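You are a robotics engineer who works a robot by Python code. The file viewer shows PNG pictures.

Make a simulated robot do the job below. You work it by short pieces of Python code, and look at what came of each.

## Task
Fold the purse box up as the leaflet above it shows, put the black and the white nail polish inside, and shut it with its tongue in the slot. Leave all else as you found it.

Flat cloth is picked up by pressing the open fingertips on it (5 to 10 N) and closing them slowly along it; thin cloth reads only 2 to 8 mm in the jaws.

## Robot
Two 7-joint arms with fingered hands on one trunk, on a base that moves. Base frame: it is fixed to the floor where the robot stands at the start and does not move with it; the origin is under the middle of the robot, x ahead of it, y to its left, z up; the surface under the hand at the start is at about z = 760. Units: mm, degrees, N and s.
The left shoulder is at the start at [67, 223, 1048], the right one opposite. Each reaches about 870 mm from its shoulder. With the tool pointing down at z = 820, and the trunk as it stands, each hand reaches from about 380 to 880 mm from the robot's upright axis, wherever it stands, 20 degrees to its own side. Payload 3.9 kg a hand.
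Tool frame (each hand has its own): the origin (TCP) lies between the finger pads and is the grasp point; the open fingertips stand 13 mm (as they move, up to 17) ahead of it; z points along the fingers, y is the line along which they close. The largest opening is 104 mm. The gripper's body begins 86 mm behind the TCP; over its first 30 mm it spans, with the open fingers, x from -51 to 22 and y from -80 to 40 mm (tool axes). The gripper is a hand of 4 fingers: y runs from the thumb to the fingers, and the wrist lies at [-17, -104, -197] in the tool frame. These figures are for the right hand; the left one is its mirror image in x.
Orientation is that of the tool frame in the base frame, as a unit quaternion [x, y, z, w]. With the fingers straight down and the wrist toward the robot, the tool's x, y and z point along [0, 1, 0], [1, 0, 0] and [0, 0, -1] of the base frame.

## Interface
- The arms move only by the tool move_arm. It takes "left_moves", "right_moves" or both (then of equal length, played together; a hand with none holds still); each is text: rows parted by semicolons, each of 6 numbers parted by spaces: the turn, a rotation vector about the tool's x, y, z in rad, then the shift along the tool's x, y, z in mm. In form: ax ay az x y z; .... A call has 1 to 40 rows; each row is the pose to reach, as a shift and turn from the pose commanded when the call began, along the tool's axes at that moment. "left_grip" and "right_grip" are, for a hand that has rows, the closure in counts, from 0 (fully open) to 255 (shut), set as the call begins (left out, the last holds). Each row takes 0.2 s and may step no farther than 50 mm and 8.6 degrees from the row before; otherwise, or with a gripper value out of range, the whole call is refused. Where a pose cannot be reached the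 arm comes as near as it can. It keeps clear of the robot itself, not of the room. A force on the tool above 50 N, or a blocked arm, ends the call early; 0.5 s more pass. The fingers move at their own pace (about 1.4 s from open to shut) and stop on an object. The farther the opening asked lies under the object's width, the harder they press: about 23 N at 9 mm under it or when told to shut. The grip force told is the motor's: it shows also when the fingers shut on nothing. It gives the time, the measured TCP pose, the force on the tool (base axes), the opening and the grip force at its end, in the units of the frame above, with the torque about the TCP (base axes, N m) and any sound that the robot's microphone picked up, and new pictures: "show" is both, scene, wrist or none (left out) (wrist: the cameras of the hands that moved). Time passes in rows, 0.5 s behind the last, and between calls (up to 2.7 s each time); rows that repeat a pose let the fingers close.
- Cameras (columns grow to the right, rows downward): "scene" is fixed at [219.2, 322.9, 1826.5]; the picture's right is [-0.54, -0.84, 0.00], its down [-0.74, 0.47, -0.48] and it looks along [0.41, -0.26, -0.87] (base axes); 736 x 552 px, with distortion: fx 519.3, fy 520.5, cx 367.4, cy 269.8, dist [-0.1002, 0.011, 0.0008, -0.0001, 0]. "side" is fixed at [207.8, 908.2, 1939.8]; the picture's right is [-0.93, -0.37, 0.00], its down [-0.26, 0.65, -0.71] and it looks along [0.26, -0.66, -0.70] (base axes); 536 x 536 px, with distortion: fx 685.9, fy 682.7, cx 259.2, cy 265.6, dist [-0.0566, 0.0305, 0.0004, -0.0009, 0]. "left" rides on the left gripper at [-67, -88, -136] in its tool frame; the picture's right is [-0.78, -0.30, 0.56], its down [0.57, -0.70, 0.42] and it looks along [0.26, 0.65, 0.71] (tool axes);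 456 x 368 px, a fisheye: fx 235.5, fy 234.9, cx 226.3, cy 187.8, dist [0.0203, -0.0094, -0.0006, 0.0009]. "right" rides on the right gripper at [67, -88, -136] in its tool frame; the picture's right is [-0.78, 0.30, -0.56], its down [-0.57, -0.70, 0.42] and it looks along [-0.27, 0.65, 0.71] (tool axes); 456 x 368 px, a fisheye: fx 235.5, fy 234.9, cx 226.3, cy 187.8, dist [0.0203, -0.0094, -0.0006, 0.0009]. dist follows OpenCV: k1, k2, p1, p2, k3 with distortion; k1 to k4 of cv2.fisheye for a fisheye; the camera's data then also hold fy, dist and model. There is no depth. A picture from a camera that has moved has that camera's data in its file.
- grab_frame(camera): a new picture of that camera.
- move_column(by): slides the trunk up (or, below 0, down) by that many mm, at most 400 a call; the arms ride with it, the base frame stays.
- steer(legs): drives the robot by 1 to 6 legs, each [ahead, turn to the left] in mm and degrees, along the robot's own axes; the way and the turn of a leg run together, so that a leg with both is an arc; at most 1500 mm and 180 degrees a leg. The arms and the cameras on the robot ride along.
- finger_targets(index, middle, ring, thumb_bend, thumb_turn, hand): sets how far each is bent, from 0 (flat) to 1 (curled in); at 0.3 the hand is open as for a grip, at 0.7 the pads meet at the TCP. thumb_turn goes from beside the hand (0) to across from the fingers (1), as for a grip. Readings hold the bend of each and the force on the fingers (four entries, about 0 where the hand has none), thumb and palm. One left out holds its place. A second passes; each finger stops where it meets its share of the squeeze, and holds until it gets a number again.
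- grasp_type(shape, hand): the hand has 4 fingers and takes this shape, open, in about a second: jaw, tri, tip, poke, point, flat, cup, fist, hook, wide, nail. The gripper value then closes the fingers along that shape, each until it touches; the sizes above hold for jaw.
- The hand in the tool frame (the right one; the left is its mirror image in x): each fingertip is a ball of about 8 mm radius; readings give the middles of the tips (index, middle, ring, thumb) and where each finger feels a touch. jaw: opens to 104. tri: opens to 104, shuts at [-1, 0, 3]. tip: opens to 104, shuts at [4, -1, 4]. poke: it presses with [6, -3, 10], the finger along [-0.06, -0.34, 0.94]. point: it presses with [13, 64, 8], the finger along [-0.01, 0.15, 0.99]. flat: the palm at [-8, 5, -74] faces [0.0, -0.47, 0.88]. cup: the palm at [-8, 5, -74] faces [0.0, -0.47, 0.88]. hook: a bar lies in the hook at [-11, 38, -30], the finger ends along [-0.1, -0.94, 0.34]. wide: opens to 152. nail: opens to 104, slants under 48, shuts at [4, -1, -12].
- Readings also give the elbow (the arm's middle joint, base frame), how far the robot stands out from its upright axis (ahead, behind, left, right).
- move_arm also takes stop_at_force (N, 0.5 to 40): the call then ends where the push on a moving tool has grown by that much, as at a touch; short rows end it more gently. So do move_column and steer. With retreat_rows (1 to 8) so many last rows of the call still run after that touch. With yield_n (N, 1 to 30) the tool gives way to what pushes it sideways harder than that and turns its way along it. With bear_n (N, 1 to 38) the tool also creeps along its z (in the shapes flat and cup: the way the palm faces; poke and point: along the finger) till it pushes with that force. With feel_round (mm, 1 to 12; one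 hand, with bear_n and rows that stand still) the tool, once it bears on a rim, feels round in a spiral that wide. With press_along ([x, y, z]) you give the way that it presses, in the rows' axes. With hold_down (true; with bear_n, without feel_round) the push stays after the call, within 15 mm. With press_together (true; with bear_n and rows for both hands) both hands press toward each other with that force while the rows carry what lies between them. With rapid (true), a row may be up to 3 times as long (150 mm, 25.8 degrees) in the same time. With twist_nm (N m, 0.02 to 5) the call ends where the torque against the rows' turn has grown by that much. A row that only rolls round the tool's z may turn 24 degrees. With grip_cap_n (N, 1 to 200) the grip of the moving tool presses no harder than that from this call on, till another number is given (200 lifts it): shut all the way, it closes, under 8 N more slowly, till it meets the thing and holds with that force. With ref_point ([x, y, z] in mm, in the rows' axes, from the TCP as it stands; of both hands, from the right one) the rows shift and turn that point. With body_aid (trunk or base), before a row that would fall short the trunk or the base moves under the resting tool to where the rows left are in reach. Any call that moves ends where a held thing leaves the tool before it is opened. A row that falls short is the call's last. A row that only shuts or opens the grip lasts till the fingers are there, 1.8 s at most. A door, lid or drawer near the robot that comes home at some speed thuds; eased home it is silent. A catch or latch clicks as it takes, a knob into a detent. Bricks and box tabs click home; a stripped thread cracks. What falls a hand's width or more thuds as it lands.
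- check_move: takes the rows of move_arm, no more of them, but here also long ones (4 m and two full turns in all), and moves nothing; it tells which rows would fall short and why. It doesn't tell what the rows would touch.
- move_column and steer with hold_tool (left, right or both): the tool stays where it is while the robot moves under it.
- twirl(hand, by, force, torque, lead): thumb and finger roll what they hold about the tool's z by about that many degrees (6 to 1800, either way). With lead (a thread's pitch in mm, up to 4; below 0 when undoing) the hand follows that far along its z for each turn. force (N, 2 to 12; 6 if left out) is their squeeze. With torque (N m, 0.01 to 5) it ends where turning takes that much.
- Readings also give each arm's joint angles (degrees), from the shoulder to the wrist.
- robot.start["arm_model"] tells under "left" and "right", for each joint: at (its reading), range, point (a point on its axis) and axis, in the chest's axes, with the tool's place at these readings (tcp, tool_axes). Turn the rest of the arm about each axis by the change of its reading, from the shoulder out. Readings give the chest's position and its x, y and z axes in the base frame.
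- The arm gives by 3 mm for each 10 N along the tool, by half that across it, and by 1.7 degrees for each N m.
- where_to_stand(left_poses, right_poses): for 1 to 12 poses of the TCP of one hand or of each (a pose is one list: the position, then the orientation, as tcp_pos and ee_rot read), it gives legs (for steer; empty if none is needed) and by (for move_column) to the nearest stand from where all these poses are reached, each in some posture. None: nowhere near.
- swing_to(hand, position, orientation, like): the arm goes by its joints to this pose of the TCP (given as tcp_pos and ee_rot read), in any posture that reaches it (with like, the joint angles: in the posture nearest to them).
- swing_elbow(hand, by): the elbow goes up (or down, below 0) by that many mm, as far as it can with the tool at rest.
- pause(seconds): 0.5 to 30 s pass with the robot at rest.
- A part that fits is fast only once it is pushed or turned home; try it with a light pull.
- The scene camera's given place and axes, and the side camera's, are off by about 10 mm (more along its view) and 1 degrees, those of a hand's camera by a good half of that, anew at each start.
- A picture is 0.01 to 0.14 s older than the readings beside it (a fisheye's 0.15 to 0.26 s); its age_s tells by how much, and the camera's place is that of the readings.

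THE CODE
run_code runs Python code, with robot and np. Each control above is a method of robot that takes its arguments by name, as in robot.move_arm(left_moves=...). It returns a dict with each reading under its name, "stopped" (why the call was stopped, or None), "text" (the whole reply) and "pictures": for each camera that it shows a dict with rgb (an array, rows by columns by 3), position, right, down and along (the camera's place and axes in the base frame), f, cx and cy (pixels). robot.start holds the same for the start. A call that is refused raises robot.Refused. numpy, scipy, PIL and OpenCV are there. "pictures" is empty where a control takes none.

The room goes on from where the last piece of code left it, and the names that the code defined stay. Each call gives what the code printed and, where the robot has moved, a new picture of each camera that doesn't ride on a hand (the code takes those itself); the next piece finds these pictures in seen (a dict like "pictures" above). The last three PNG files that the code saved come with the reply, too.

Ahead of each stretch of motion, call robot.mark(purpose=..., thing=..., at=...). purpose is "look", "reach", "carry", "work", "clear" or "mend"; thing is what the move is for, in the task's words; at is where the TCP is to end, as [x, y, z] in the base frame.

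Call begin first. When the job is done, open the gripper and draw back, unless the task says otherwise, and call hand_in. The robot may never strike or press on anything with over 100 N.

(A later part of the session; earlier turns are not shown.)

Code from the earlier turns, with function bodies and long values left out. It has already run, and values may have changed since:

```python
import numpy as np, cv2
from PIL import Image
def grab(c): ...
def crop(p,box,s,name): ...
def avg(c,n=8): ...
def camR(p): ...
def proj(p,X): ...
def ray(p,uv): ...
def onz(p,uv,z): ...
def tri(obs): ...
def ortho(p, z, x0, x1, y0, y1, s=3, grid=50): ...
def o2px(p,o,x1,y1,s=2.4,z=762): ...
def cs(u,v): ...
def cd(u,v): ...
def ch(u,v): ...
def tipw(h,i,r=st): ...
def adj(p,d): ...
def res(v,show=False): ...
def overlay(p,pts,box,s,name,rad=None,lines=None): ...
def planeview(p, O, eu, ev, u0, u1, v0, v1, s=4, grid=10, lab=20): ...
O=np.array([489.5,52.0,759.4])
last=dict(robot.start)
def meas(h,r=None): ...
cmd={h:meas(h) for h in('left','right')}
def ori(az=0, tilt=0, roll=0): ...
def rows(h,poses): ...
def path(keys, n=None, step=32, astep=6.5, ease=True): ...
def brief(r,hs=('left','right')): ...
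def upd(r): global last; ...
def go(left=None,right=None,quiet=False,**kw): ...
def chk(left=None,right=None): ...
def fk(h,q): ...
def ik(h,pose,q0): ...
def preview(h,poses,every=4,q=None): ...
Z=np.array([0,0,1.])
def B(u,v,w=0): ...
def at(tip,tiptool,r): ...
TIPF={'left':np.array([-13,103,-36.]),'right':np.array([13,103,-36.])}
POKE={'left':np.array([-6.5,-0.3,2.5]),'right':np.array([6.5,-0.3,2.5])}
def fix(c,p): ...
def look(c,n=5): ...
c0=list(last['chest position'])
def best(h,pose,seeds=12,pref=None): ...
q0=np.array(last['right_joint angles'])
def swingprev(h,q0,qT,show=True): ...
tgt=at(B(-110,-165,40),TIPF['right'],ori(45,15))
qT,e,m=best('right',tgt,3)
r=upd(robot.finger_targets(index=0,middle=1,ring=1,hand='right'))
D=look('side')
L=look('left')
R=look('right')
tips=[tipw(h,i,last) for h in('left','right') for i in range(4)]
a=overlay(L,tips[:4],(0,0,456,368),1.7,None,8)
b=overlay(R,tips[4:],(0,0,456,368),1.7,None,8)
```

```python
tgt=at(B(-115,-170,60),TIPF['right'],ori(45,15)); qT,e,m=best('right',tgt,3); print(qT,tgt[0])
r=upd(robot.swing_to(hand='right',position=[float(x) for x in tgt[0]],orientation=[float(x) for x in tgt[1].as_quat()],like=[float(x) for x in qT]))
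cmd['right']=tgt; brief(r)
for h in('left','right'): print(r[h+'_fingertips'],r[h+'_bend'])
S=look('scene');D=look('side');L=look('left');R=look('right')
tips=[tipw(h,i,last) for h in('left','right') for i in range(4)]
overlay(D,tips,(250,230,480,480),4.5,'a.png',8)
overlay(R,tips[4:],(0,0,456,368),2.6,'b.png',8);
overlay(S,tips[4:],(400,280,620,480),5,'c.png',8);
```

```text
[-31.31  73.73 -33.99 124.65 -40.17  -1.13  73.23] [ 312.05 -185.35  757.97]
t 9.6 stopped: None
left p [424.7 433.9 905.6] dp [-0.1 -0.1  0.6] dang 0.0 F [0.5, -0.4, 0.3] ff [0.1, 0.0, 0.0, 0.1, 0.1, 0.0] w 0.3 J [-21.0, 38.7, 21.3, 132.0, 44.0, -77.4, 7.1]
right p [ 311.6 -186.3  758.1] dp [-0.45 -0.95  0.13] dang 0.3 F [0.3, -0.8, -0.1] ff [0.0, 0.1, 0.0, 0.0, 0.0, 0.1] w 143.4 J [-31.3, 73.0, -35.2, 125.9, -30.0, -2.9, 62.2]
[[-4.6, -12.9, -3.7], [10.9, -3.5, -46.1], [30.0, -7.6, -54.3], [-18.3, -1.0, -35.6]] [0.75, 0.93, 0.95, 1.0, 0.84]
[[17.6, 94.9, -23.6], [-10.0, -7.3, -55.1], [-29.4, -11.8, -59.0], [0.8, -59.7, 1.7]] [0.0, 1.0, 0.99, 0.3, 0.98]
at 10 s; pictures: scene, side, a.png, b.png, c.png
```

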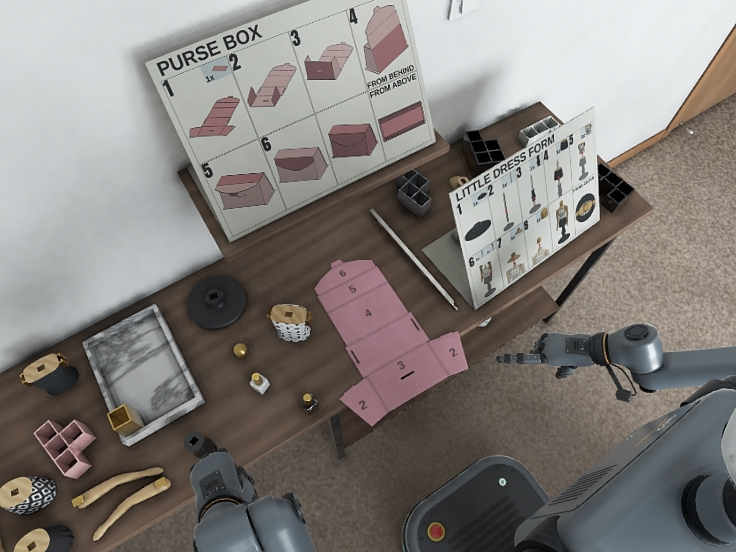

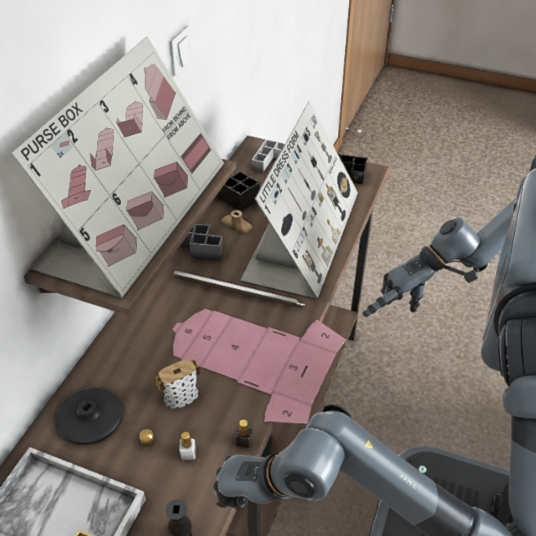

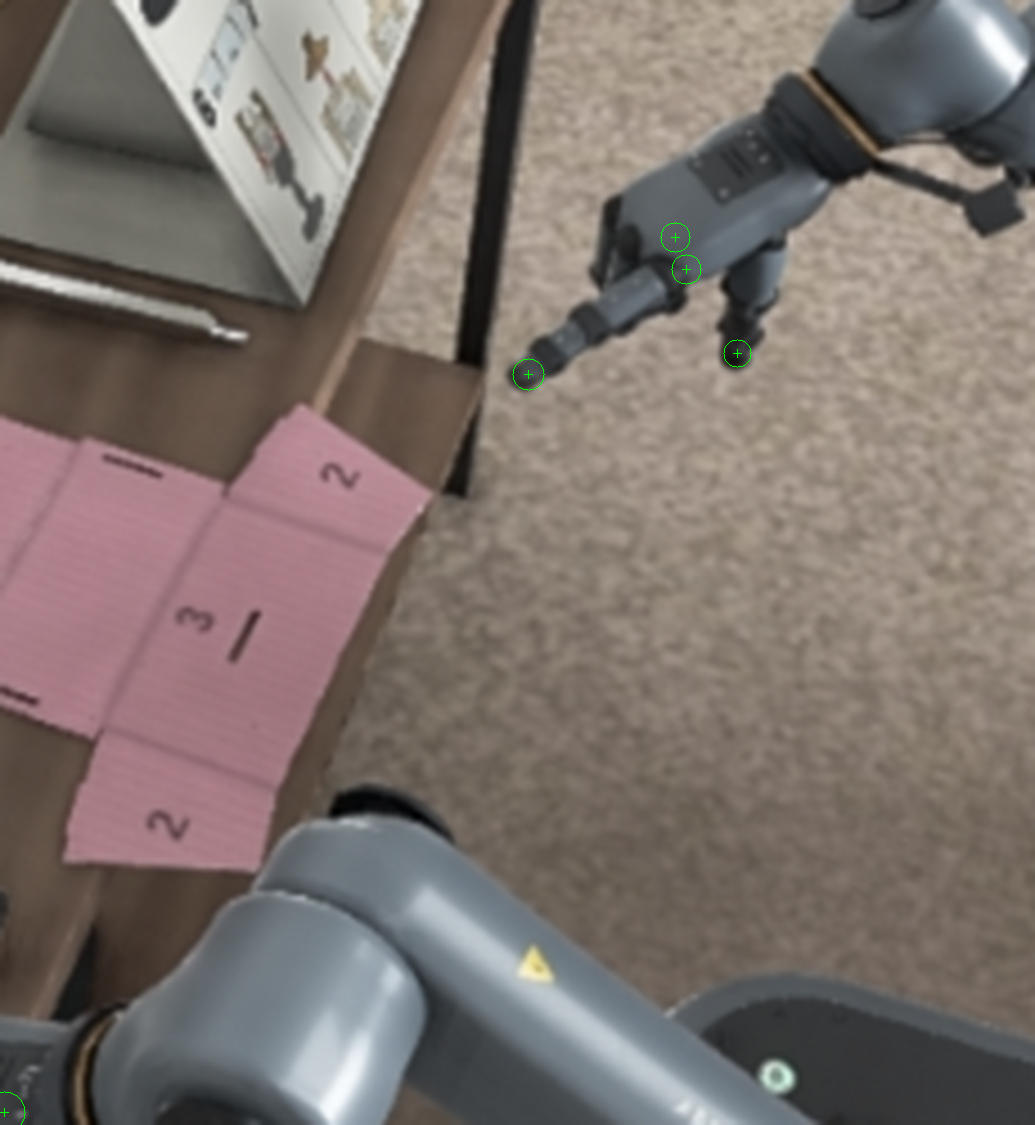

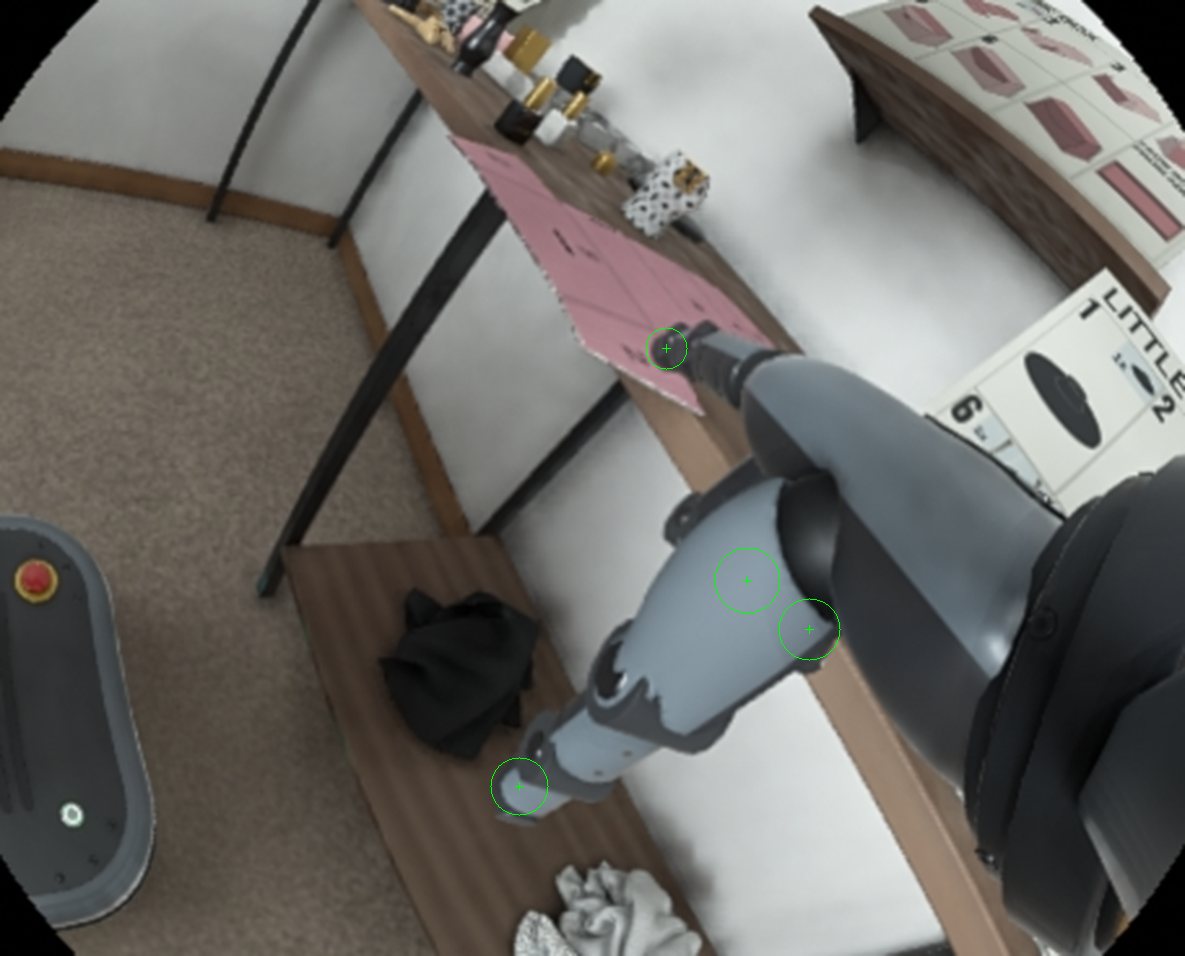

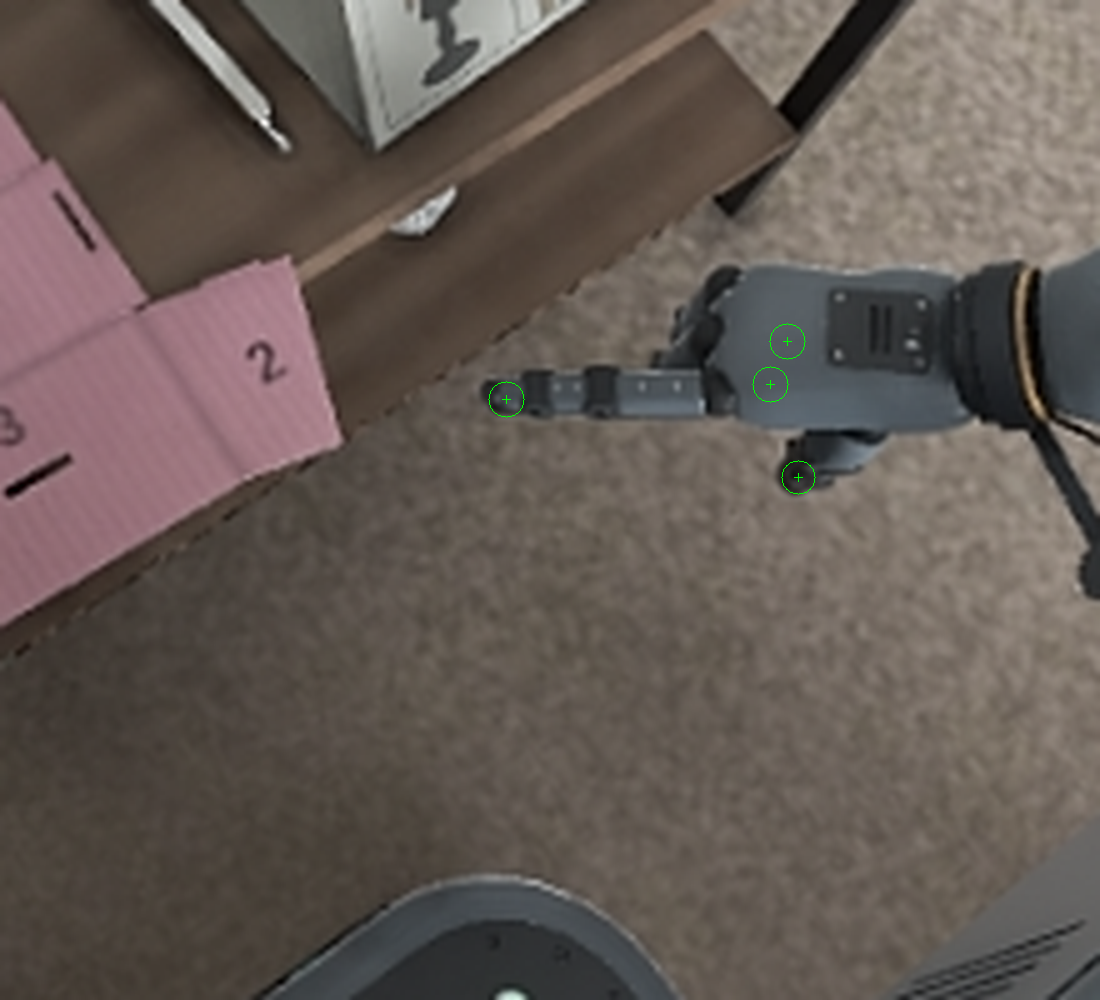

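```python
def tt(h,i=0): return np.array(last[h+'_fingertips'][i],float)
TIPF={'right':tt('right'),'left':tt('right')*[-1,1,1]}
PL=tt('left')
def sidept(sg,phi,r=42,u=-52,off=9):
    a=np.radians(phi); return B(u,sg*(75+r*np.cos(a)+off*np.sin(a)),-1+r*np.sin(a)-off*np.cos(a))
rR=ori(45,15); rL=ori(-60,15)
pl=path([cmd['left'],at([450,230,900],PL,ori(-32,8)),at(B(-10,45,80),PL,ori(-55,14)),at(B(-9,20,17),PL,rL)])
pr=path([cmd['right'],at(B(-105,-160,-10),TIPF['right'],rR),at(B(-80,-140,-27),TIPF['right'],rR),at(sidept(-1,-25),TIPF['right'],rR)],n=len(pl))
print(len(pl)); chk(pl,pr); preview('left',pl); preview('right',pr)
```

```text
17
every row is in reach
left fingertips at the last pose, as now bent (base frame): [[478.0, 72.0, 776.0], [492.0, 83.0, 820.0], [506.0, 96.0, 827.0], [470.0, 63.0, 810.0]]
right fingertips at the last pose, as now bent (base frame): [[433.0, -55.0, 733.0], [377.0, -150.0, 737.0], [387.0, -168.0, 739.0], [344.0, -168.0, 669.0]]
0 [-21.  38.  20. 133.  44. -77.   6.] err 0.0 elb [ -5. 408. 976.] wr [ 322.  442. 1100.]
4 [-19.  38.  11. 137.  44. -74.   3.] err 0.0 elb [  5. 404. 969.] wr [ 334.  386. 1093.]
8 [ -9.  37.  -7. 137.  43. -69.  -4.] err 0.0 elb [ 55. 395. 954.] wr [ 370.  295. 1073.]
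12 [  2.  32. -23. 123.  48. -60. -19.] err 0.0 elb [108. 366. 937.] wr [ 422.  220. 1004.]
16 [  3.  30. -28. 114.  51. -53. -29.] err 0.0 elb [112. 352. 931.] wr [431. 203. 939.]
0 [-31.  72. -36. 125. -30.  -3.  62.] err 0.0 elb [ -11. -489. 1098.] wr [ 217. -305.  916.]
4 [-27.  68. -40. 120. -31.  -2.  60.] err 0.0 elb [  -8. -480. 1073.] wr [ 222. -302.  888.]
8 [-19.  62. -46. 112. -31.  -2.  59.] err 0.0 elb [  13. -468. 1040.] wr [ 243. -289.  855.]
12 [ -8.  60. -54. 109. -28.  -6.  61.] err 0.0 elb [  52. -462. 1022.] wr [ 274. -263.  848.]
16 [ -3.  59. -58. 108. -26.  -8.  61.] err 0.0 elb [  74. -458. 1016.] wr [ 289. -247.  848.]
at 10 s; pictures: scene, side
```

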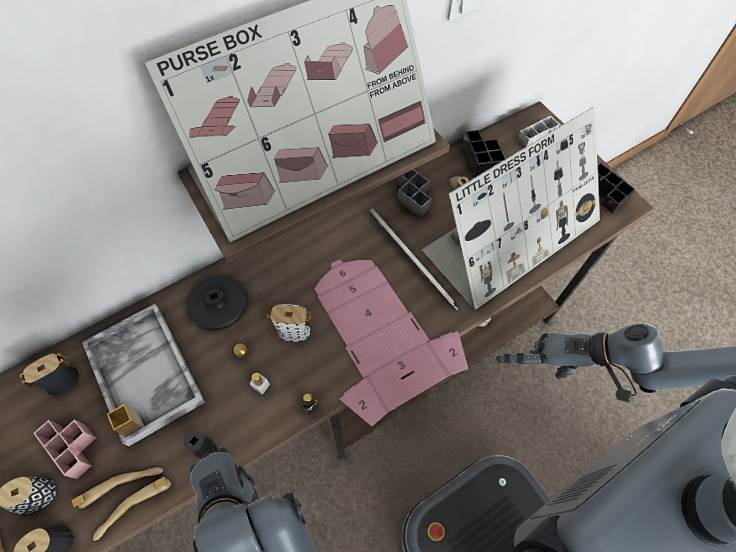

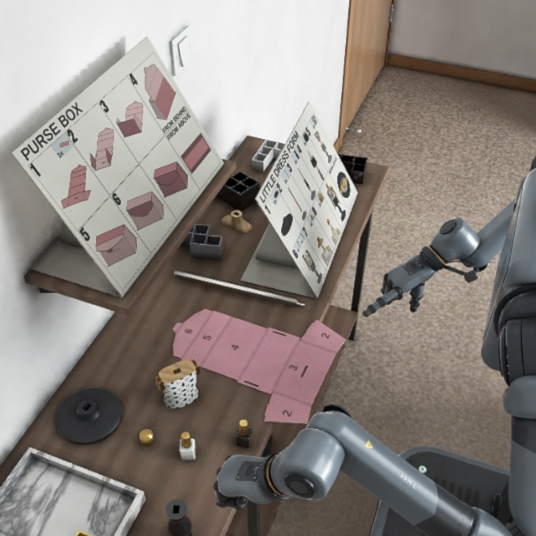

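```python
robot.mark(purpose='reach',thing='purse box: hold the front panel, finger under the right side flap',at=[float(x) for x in np.round(pl[-1][0])])
r=go(pl,pr)
def views(boxS=(290,240,520,460),boxD=(150,250,400,480),lines=None,hands=('left','right'),pts=None):
    global S,D,L,R
    S=look('scene');D=look('side');L=look('left');R=look('right')
    tips=[tipw(h,i,last) for h in('left','right') for i in range(4)] if pts is None else pts
    a=overlay(S,[],boxS,760/(boxS[3]-boxS[1]),None,8,lines); b=overlay(D,[],boxD,760/(boxD[3]-boxD[1]),None,8,lines)
    hh=min(len(a),len(b)); Image.fromarray(np.hstack([a[:hh],b[:hh]])).save('a.png')
    if 'left' in hands: overlay(L,[],(0,0,456,368),2.5,'b.png',8,lines)
    if 'right' in hands: overlay(R,[],(0,0,456,368),2.5,'c.png',8,lines)
# box model: returns outlines for given fold angles
def boxmodel(sl=0,sr=0,f=0,b=0,t=0,fl=0,tg=0,T=None):
    T=T or B
    def fp(a,vv,n):   # front panel coords: a from the crease, n toward inside
        c,s=np.cos(np.radians(f)),np.sin(np.radians(f)); return T(-a*c+n*s,vv,a*s+n*c)
    def sp(sg,ang,a,rr):
        c,s=np.cos(np.radians(ang)),np.sin(np.radians(ang)); return fp(a,sg*(75+rr*c),rr*s)
    out=[[T(0,83,0),T(77,83,0),T(77,-83,0),T(0,-83,0),T(0,83,0)],[fp(0,75,0),fp(86.5,75,0),fp(86.5,-75,0),fp(0,-75,0)],[fp(41,16,0),fp(41,-16,0)]]
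    for sg,ang in((1,sl),(-1,sr)):
        out.append([sp(sg,ang,*q) for q in((0,0),(12,73),(94,44),(86.5,0))]); out.append([T(33,75*sg,0),T(65,75*sg,0)])
    p=np.array([77.,0]); a=0
    for Ln,ang,w0,w1 in((90.5,b,78,78),(47.5,t,78,78),(46,fl,75,0),(14,tg,16,11)):
        a+=np.radians(ang); d=np.array([np.cos(a),np.sin(a)]); g=lambda s,vv,p=p,d=d:T(p[0]+s*d[0],vv,p[1]+s*d[1])
        if w1: out.append([g(0,w0),g(Ln,w1),g(Ln,-w1),g(0,-w0)])
        else: out.append([g(0,75),g(21,75),g(36,50),g(46,16),g(46,-16),g(36,-50),g(21,-75),g(0,-75)])
        p=p+Ln*d
    return out
views(lines=boxmodel())
```

```text
t 13.5 stopped: None
left p [489.6  62.9 776.1] dp [-2.54 -0.18 -0.06] dang 0.4 F [-1.3, -0.4, 0.4] ff [0.0, 0.0, 0.1, 0.0, 0.0, 0.1] w 0.3 J [3.4, 30.6, -29.5, 113.8, 50.3, -51.9, -27.7]
right p [ 386.4 -127.2  686. ] dp [2.04 0.43 0.86] dang 0.1 F [-0.5, 0.2, 0.0] ff [0.0, 0.0, 0.1, 0.0, 0.0, 0.0] w 143.4 J [-2.8, 58.8, -57.7, 108.0, -25.2, -8.6, 60.4]
{"left joints allow a turn about the tool's z of": [260.0, -60.0], "right joints allow a turn about the tool's z of": [110.0, -300.0]}
at 14 s; pictures: scene, side, a.png, b.png, c.png
```

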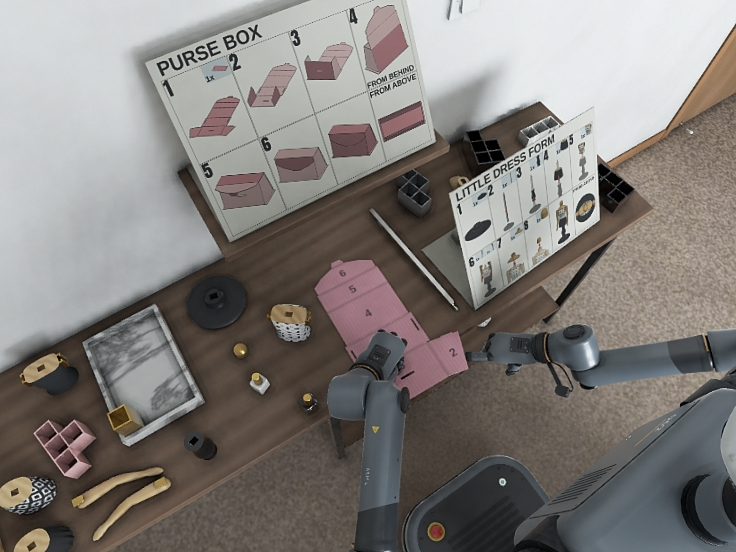

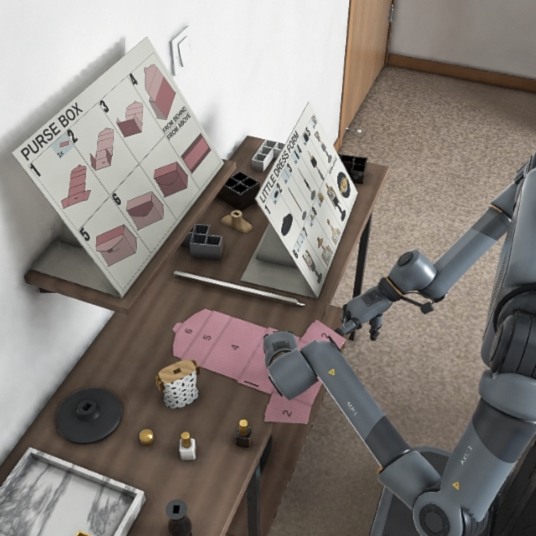

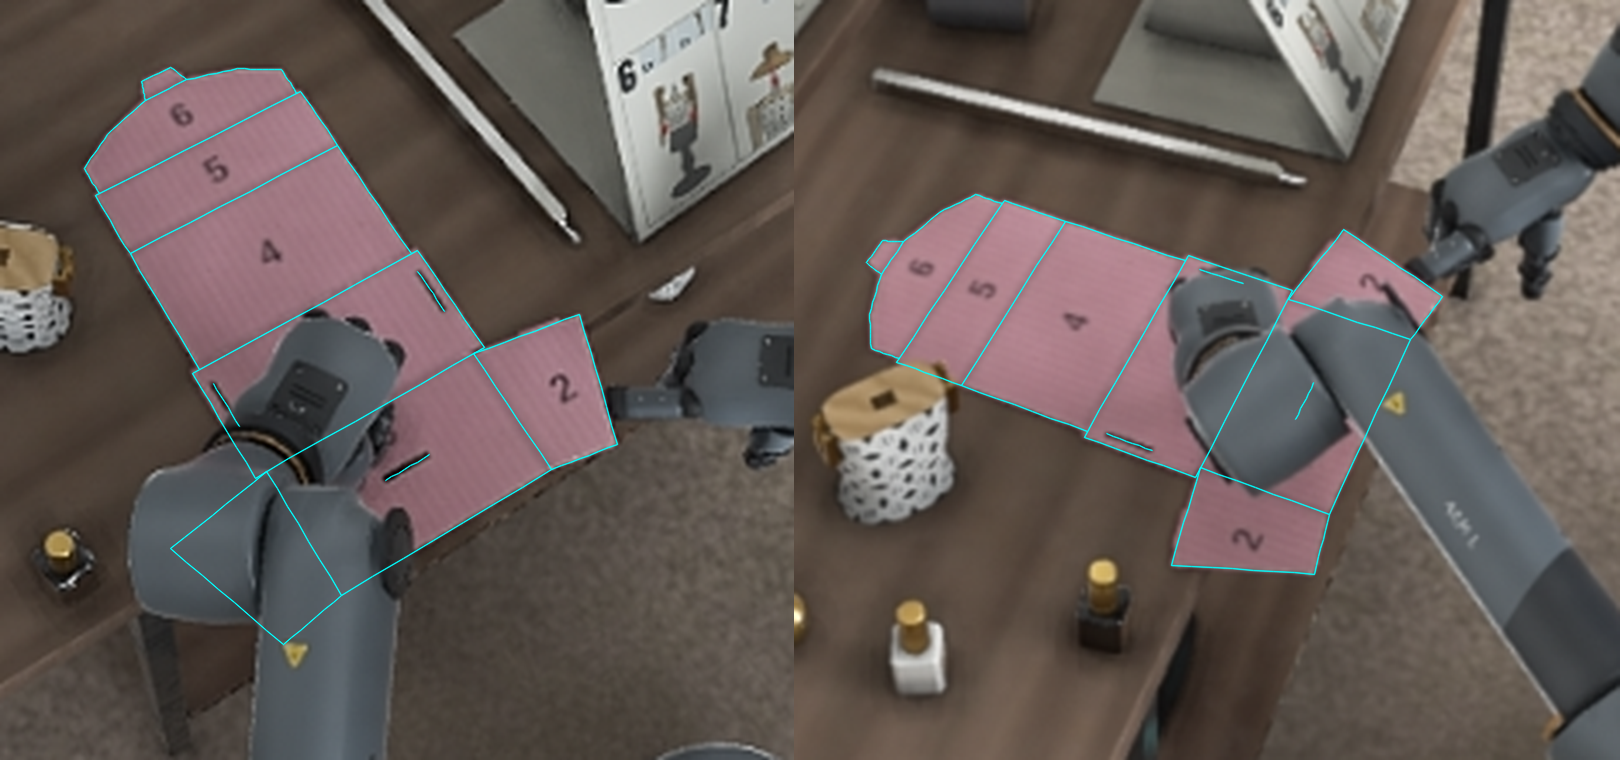

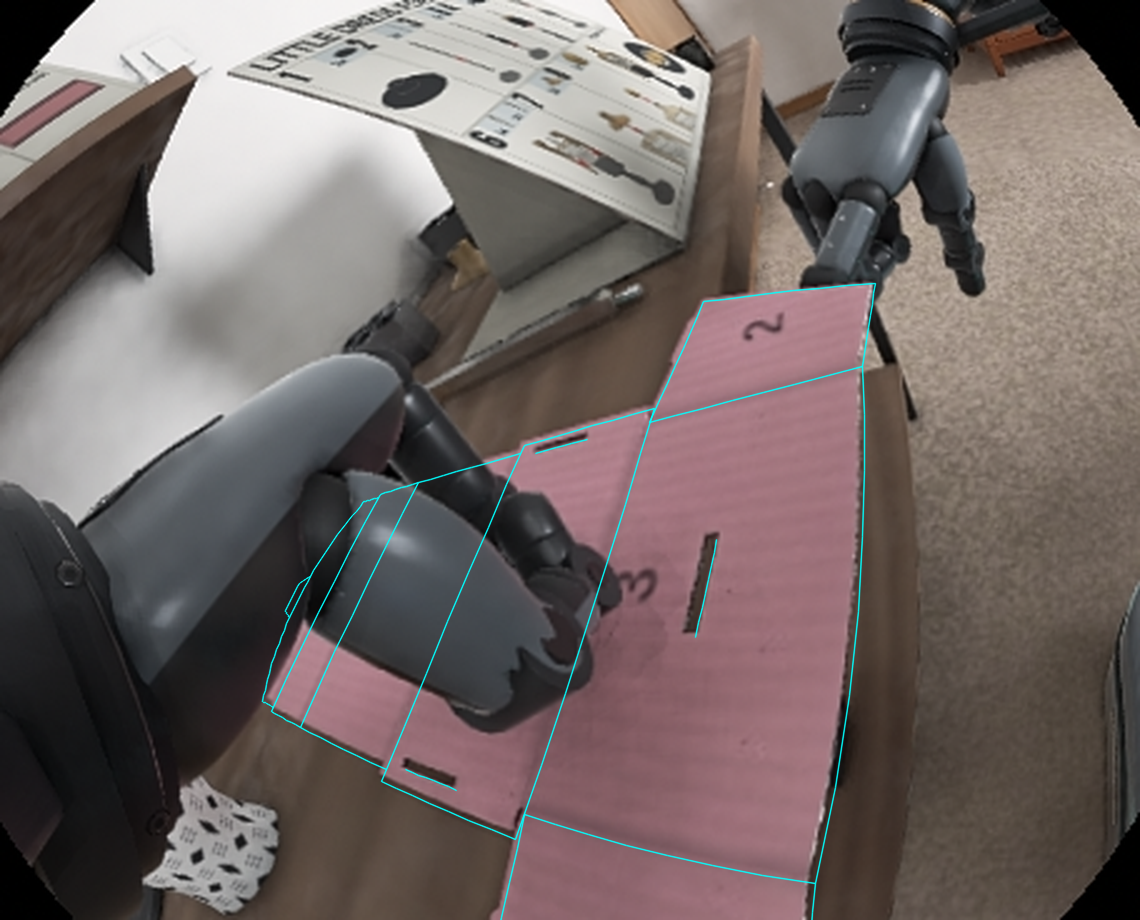

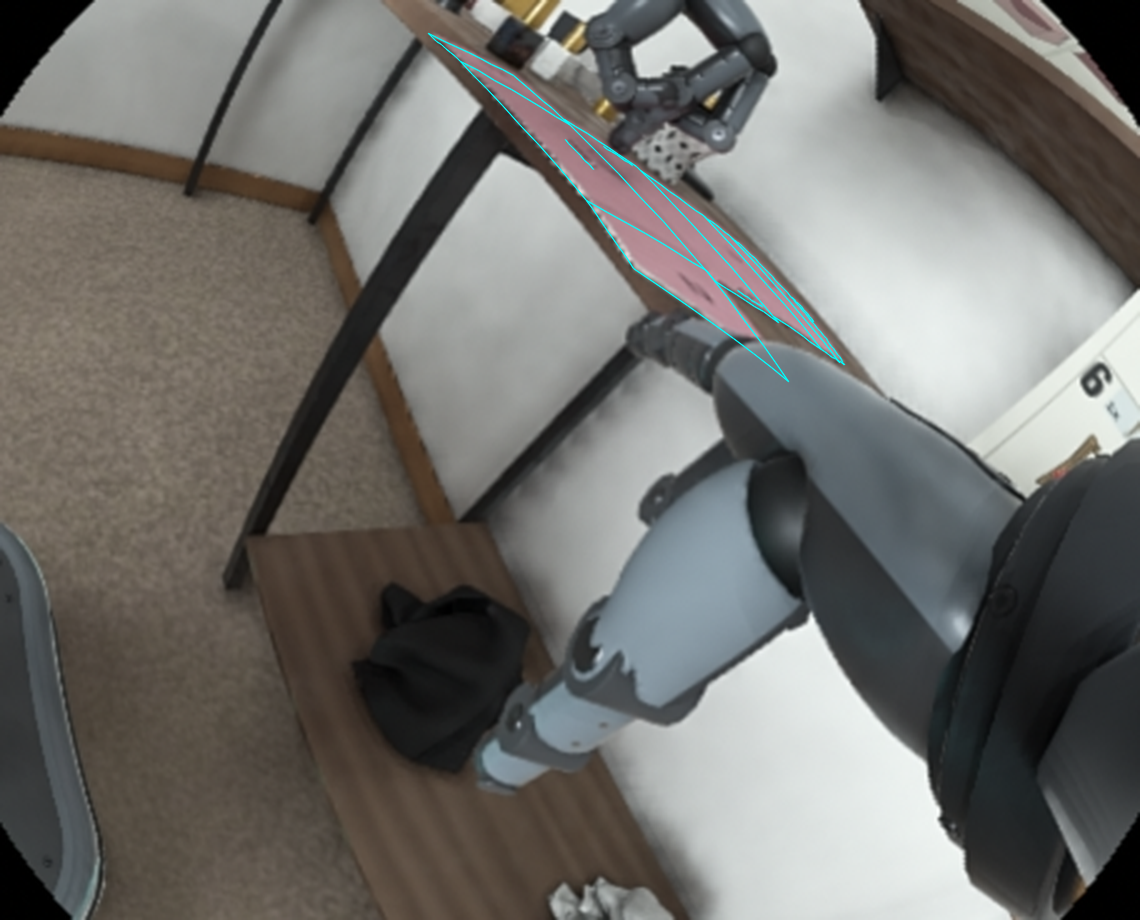

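```python
def sync(*hs):
    for h in hs or('left','right'): cmd[h]=meas(h)
def tool(h,vec): return [float(x) for x in cmd[h][1].inv().apply(vec)]
def fl(x): return [float(a) for a in np.round(x)]
sync()
p,q=cmd['left']
robot.mark(purpose='work',thing='purse box: hold the front panel down',at=fl(p+[2.5,0,-9]))
r=go(left=[(p+[2.5,0,-3],q)]*4,bear_n=7,hold_down=True,press_along=tool('left',-Z))
print(r['text']); print(tipw('left',0,r))
```

```text
t 14.8 stopped: None
left p [494.1  60.1 770.5] dp [0. 0. 0.] dang 0.0 F [0.9, -1.9, 9.0] ff [8.2, 0.0, 0.0, 0.1, 0.1, 0.0] w 0.3 J [4.0, 30.2, -29.9, 112.2, 50.7, -50.9, -28.5]
{'left_mean force': [0.69, -0.84, 5.52], 'left_still pressing with': 7, 'left_touch': [[-9.5, -12.8, 6.0], None, None, None], 'right_mean force': [-0.04, 0.01, 0.07], "left joints allow a turn about the tool's z of": [260.0, -60.0]}
time_s: 14.8
left_tcp_pos: [494.1, 60.1, 770.5]
left_ee_rot: [0.957, 0.259, 0.033, 0.125]
left_wrist_force: [0.9, -1.9, 9.0]
left_mean force: [0.69, -0.84, 5.52]
left_still pressing with: 7
left_ft_torque: [0.05, 0.11, 0.03]
left_grip_width: 0.3
left_gripper_force: 0.0
left_shape: poke
left_bend: [0.76, 0.93, 0.95, 1.0, 0.84]
left_finger forces: [8.2, 0.0, 0.0, 0.1, 0.1, 0.0]
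left_fingertips: [[-5.4, -13.9, -2.6], [10.9, -3.5, -46.1], [30.0, -7.6, -54.3], [-18.0, 2.0, -34.0]]
left_touch: [[-9.5, -12.8, 6.0], -, -, -]
left_joint angles: [4.0, 30.2, -29.9, 112.2, 50.7, -50.9, -28.5]
left_elbow: [117.4, 353.7, 930.6]
right_tcp_pos: [384.8, -128.5, 685.0]
right_ee_rot: [0.381, 0.915, 0.122, 0.05]
right_wrist_force: [0.5, 0.6, 0.1]
right_mean force: [-0.04, 0.01, 0.07]
right_ft_torque: [0.03, -0.01, -0.03]
right_grip_width: 143.4
right_gripper_force: 0.0
right_shape: fingers
right_bend: [0.0, 1.0, 1.0, 0.3, 0.98]
right_finger forces: [0.1, 0.0, 0.1, 0.0, 0.1, 0.0]
right_fingertips: [[17.6, 94.9, -23.6], [-10.0, -7.3, -55.1], [-29.7, -9.9, -60.9], [0.8, -59.7, 1.7]]
right_joint angles: [-2.8, 58.8, -57.7, 108.0, -25.2, -8.6, 60.4]
right_elbow: [74.2, -455.6, 1014.1]
left joints allow a turn about the tool's z of: [260.0, -60.0]
trunk travel left (down, up): [-640.0, 300.0]
robot x, y, heading: [-2.9, -0.6, -0.2]
stands out: [543.0, 235.0, 430.0, 535.0]
chest position: [-0.7, -0.2, 1188.6]
chest axes: [[1.0, -0.0005, 0.0008], [0.0005, 1.0, 0.0004], [-0.0008, -0.0004, 1.0]]
[482.33  69.56 769.46]
at 15 s; pictures: scene, side
```

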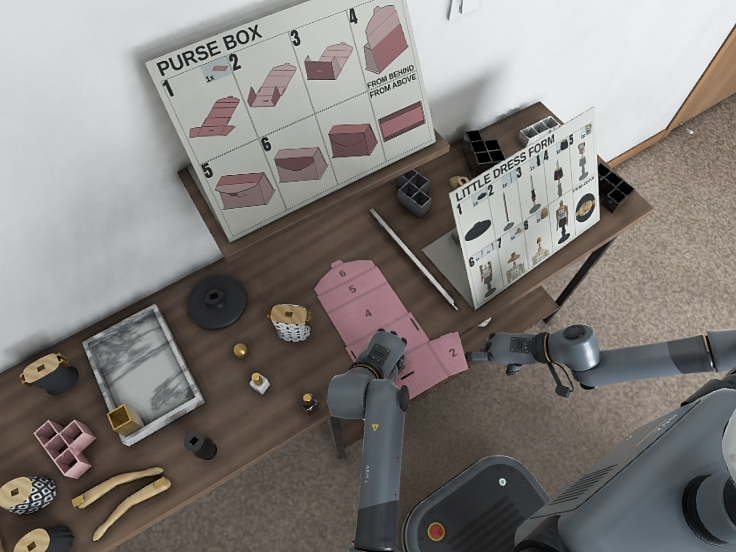

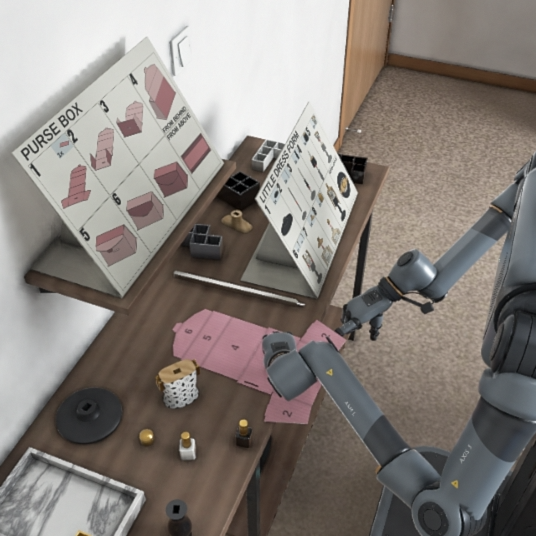

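```python
cmd['right']=pr[-1]; O[2]=760.0
robot.mark(purpose='work',thing='purse box: fold the right side flap (2) up',at=fl(at(sidept(-1,100),TIPF['right'],rR)[0]))
ph=np.r_[np.linspace(-16,92,13),97,100]
r=go(right=[at(sidept(-1,a),TIPF['right'],rR) for a in ph])
print(r['left_wrist_force'],r['left_finger forces'],r['left_tcp_pos'])
views(lines=boxmodel(sr=100))
```

```text
t 18.5 stopped: None
right p [385.1 -94.4 754. ] dp [-0.8   0.58 -0.57] dang 0.2 F [0.2, -0.3, -0.3] ff [0.5, 0.1, 0.0, 0.0, 0.0, 0.1] w 146.7 J [7.1, 66.6, -65.9, 122.2, -19.6, -20.3, 63.4]
{'left_still pressing with': 7, 'left_touch': [[-11.0, 1.5, 12.3], None, None, None], 'right_touch': [[21.9, 105.6, -26.8], None, None, None], "right joints allow a turn about the tool's z of": [130.0, -260.0]}
[0.8, -1.5, 8.8] [8.5, 0.0, 0.0, 0.0, 0.0, 0.0] [495.0, 59.3, 772.6]
at 19 s; pictures: scene, side, a.png, b.png, c.png
```

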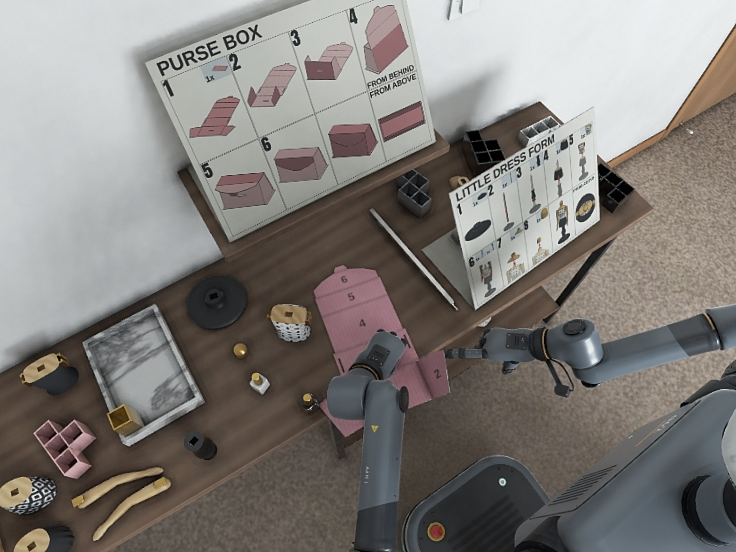

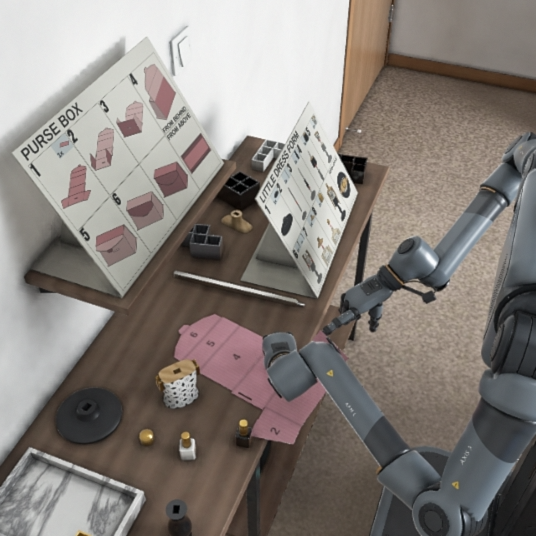

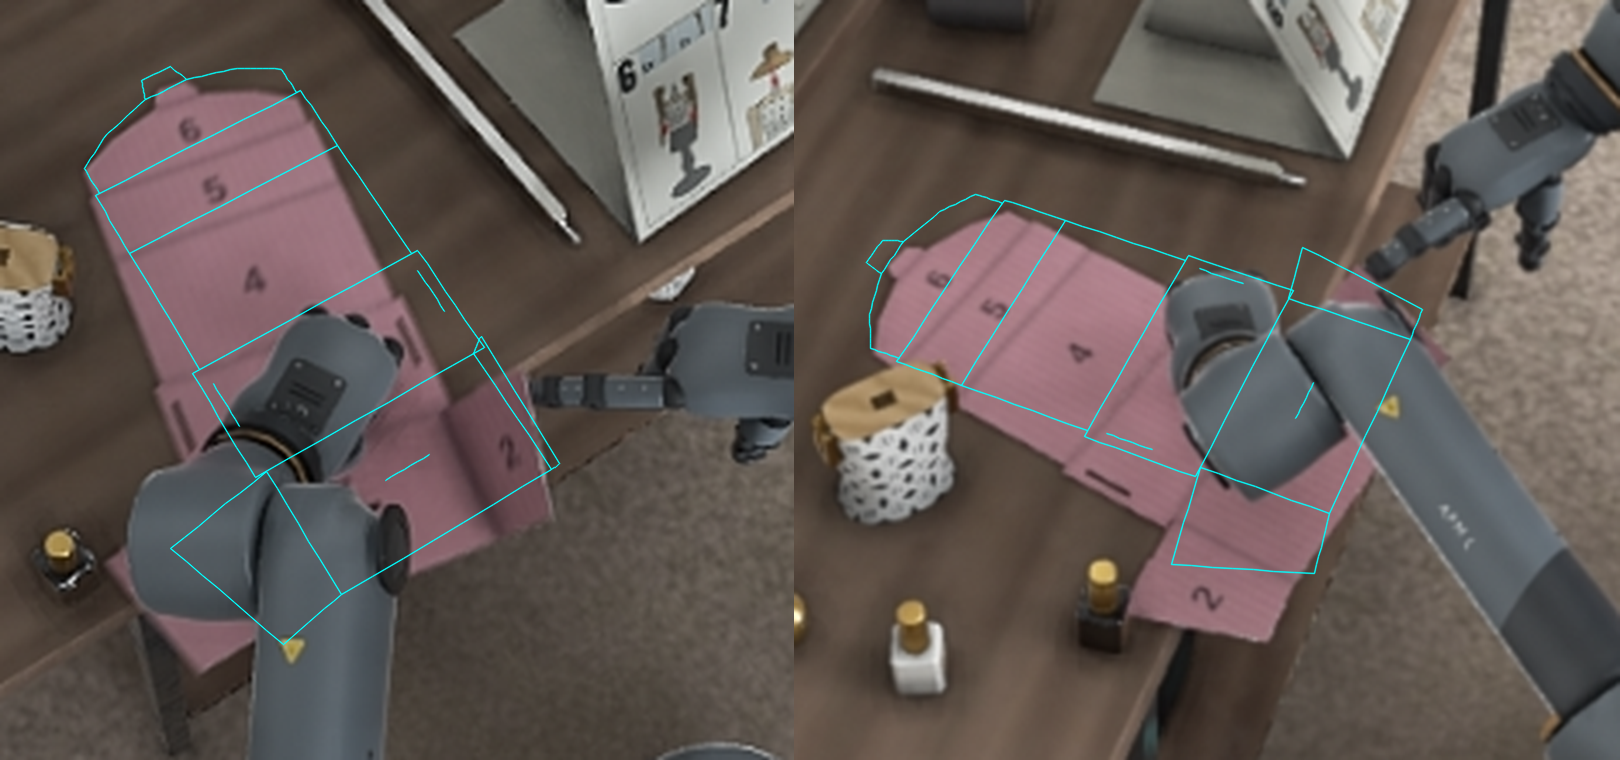

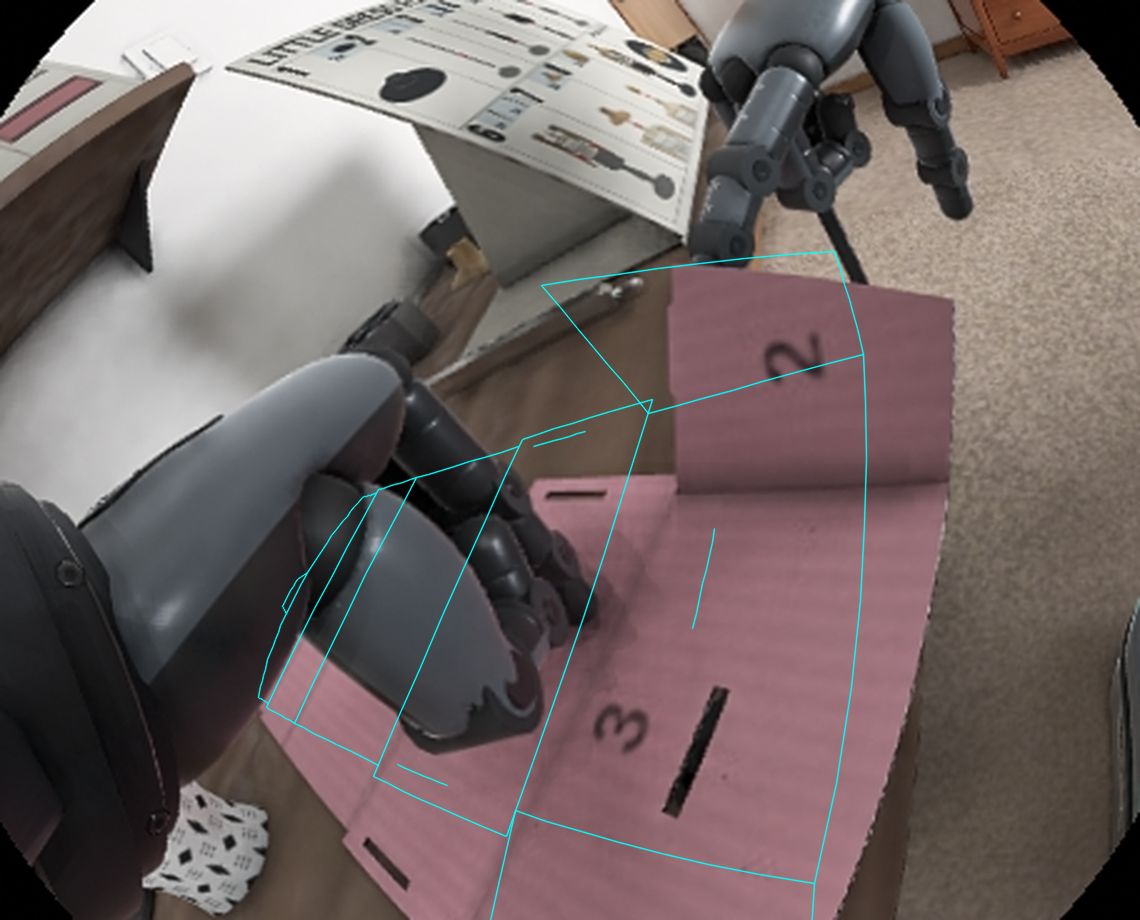

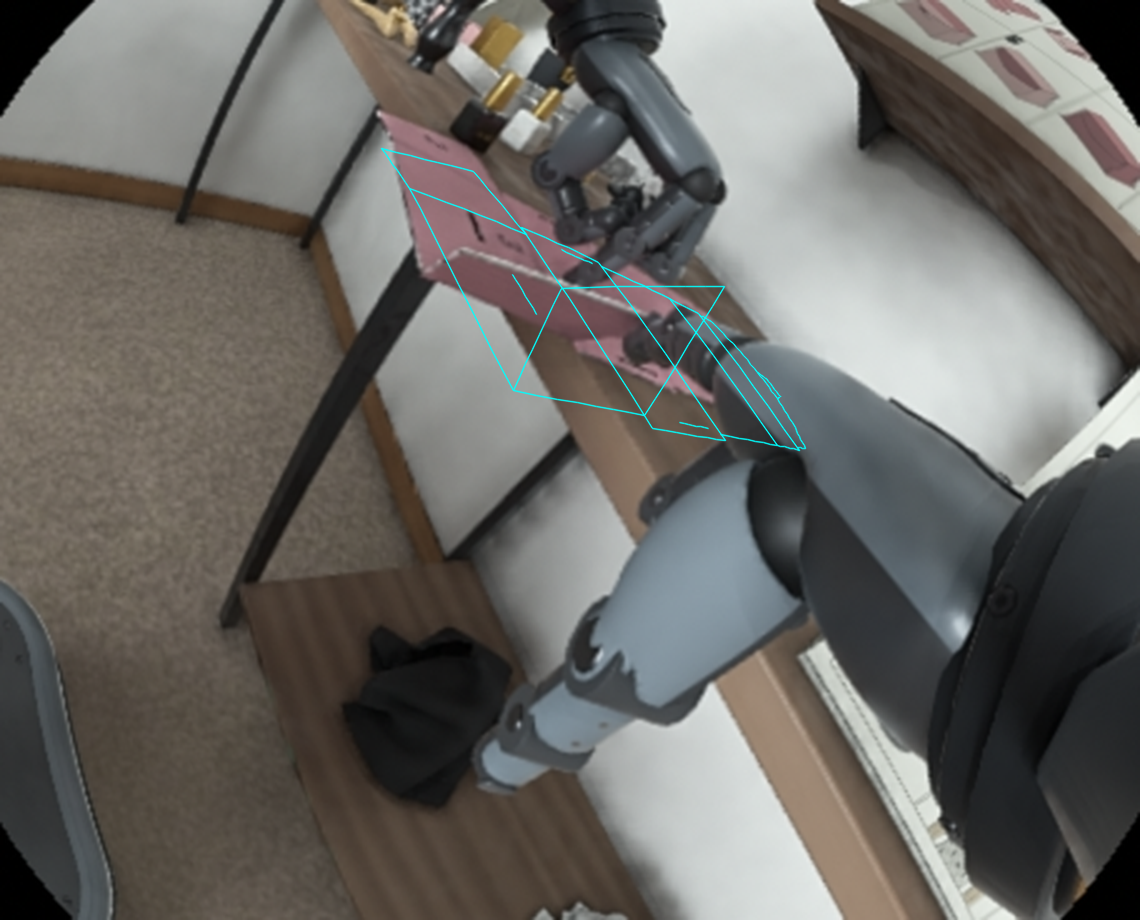

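```python
print(r['text'])
for n,p in zip('abc',(S,D,L)):
    Image.fromarray(ortho(p,760,330,790,-120,340,2.4)).save(n+'.png')
```

```text
time_s: 18.5
left_tcp_pos: [495.0, 59.3, 772.6]
left_ee_rot: [0.957, 0.258, 0.035, 0.131]
left_wrist_force: [0.8, -1.5, 8.8]
left_still pressing with: 7
left_ft_torque: [-0.12, 0.06, 0.02]
left_grip_width: 0.3
left_gripper_force: 0.0
left_shape: poke
left_bend: [0.72, 0.93, 0.95, 1.0, 1.0]
left_finger forces: [8.5, 0.0, 0.0, 0.0, 0.0, 0.0]
left_fingertips: [[-7.2, 0.3, 3.1], [10.9, -3.5, -46.1], [30.0, -7.6, -54.3], [-6.5, -3.5, -39.7]]
left_touch: [[-11.0, 1.5, 12.3], -, -, -]
left_joint angles: [3.8, 30.3, -29.6, 112.5, 51.3, -50.6, -28.8]
left_elbow: [115.0, 351.5, 931.8]
right_tcp_pos: [385.1, -94.4, 754.0]
right_ee_rot: [0.381, 0.915, 0.121, 0.051]
right_wrist_force: [0.2, -0.3, -0.3]
right_ft_torque: [0.0, -0.02, -0.06]
right_grip_width: 146.7
right_gripper_force: 0.2
right_shape: fingers
right_bend: [0.0, 1.0, 1.0, 0.3, 0.98]
right_finger forces: [0.5, 0.1, 0.0, 0.0, 0.0, 0.1]
right_fingertips: [[17.2, 97.5, -27.2], [-10.0, -7.3, -55.1], [-29.7, -9.9, -60.9], [0.8, -59.7, 1.7]]
right_touch: [[21.9, 105.6, -26.8], -, -, -]
right_joint angles: [7.1, 66.6, -65.9, 122.2, -19.6, -20.3, 63.4]
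right_elbow: [108.9, -477.4, 1050.0]
right joints allow a turn about the tool's z of: [130.0, -260.0]
trunk travel left (down, up): [-640.0, 300.0]
robot x, y, heading: [-2.9, -0.6, -0.2]
stands out: [543.0, 235.0, 431.0, 549.0]
chest position: [-0.5, -0.5, 1188.1]
chest axes: [[1.0, -0.0001, 0.0007], [0.0001, 1.0, 0.0007], [-0.0007, -0.0007, 1.0]]
at 19 s; pictures: a.png, b.png, c.png
```

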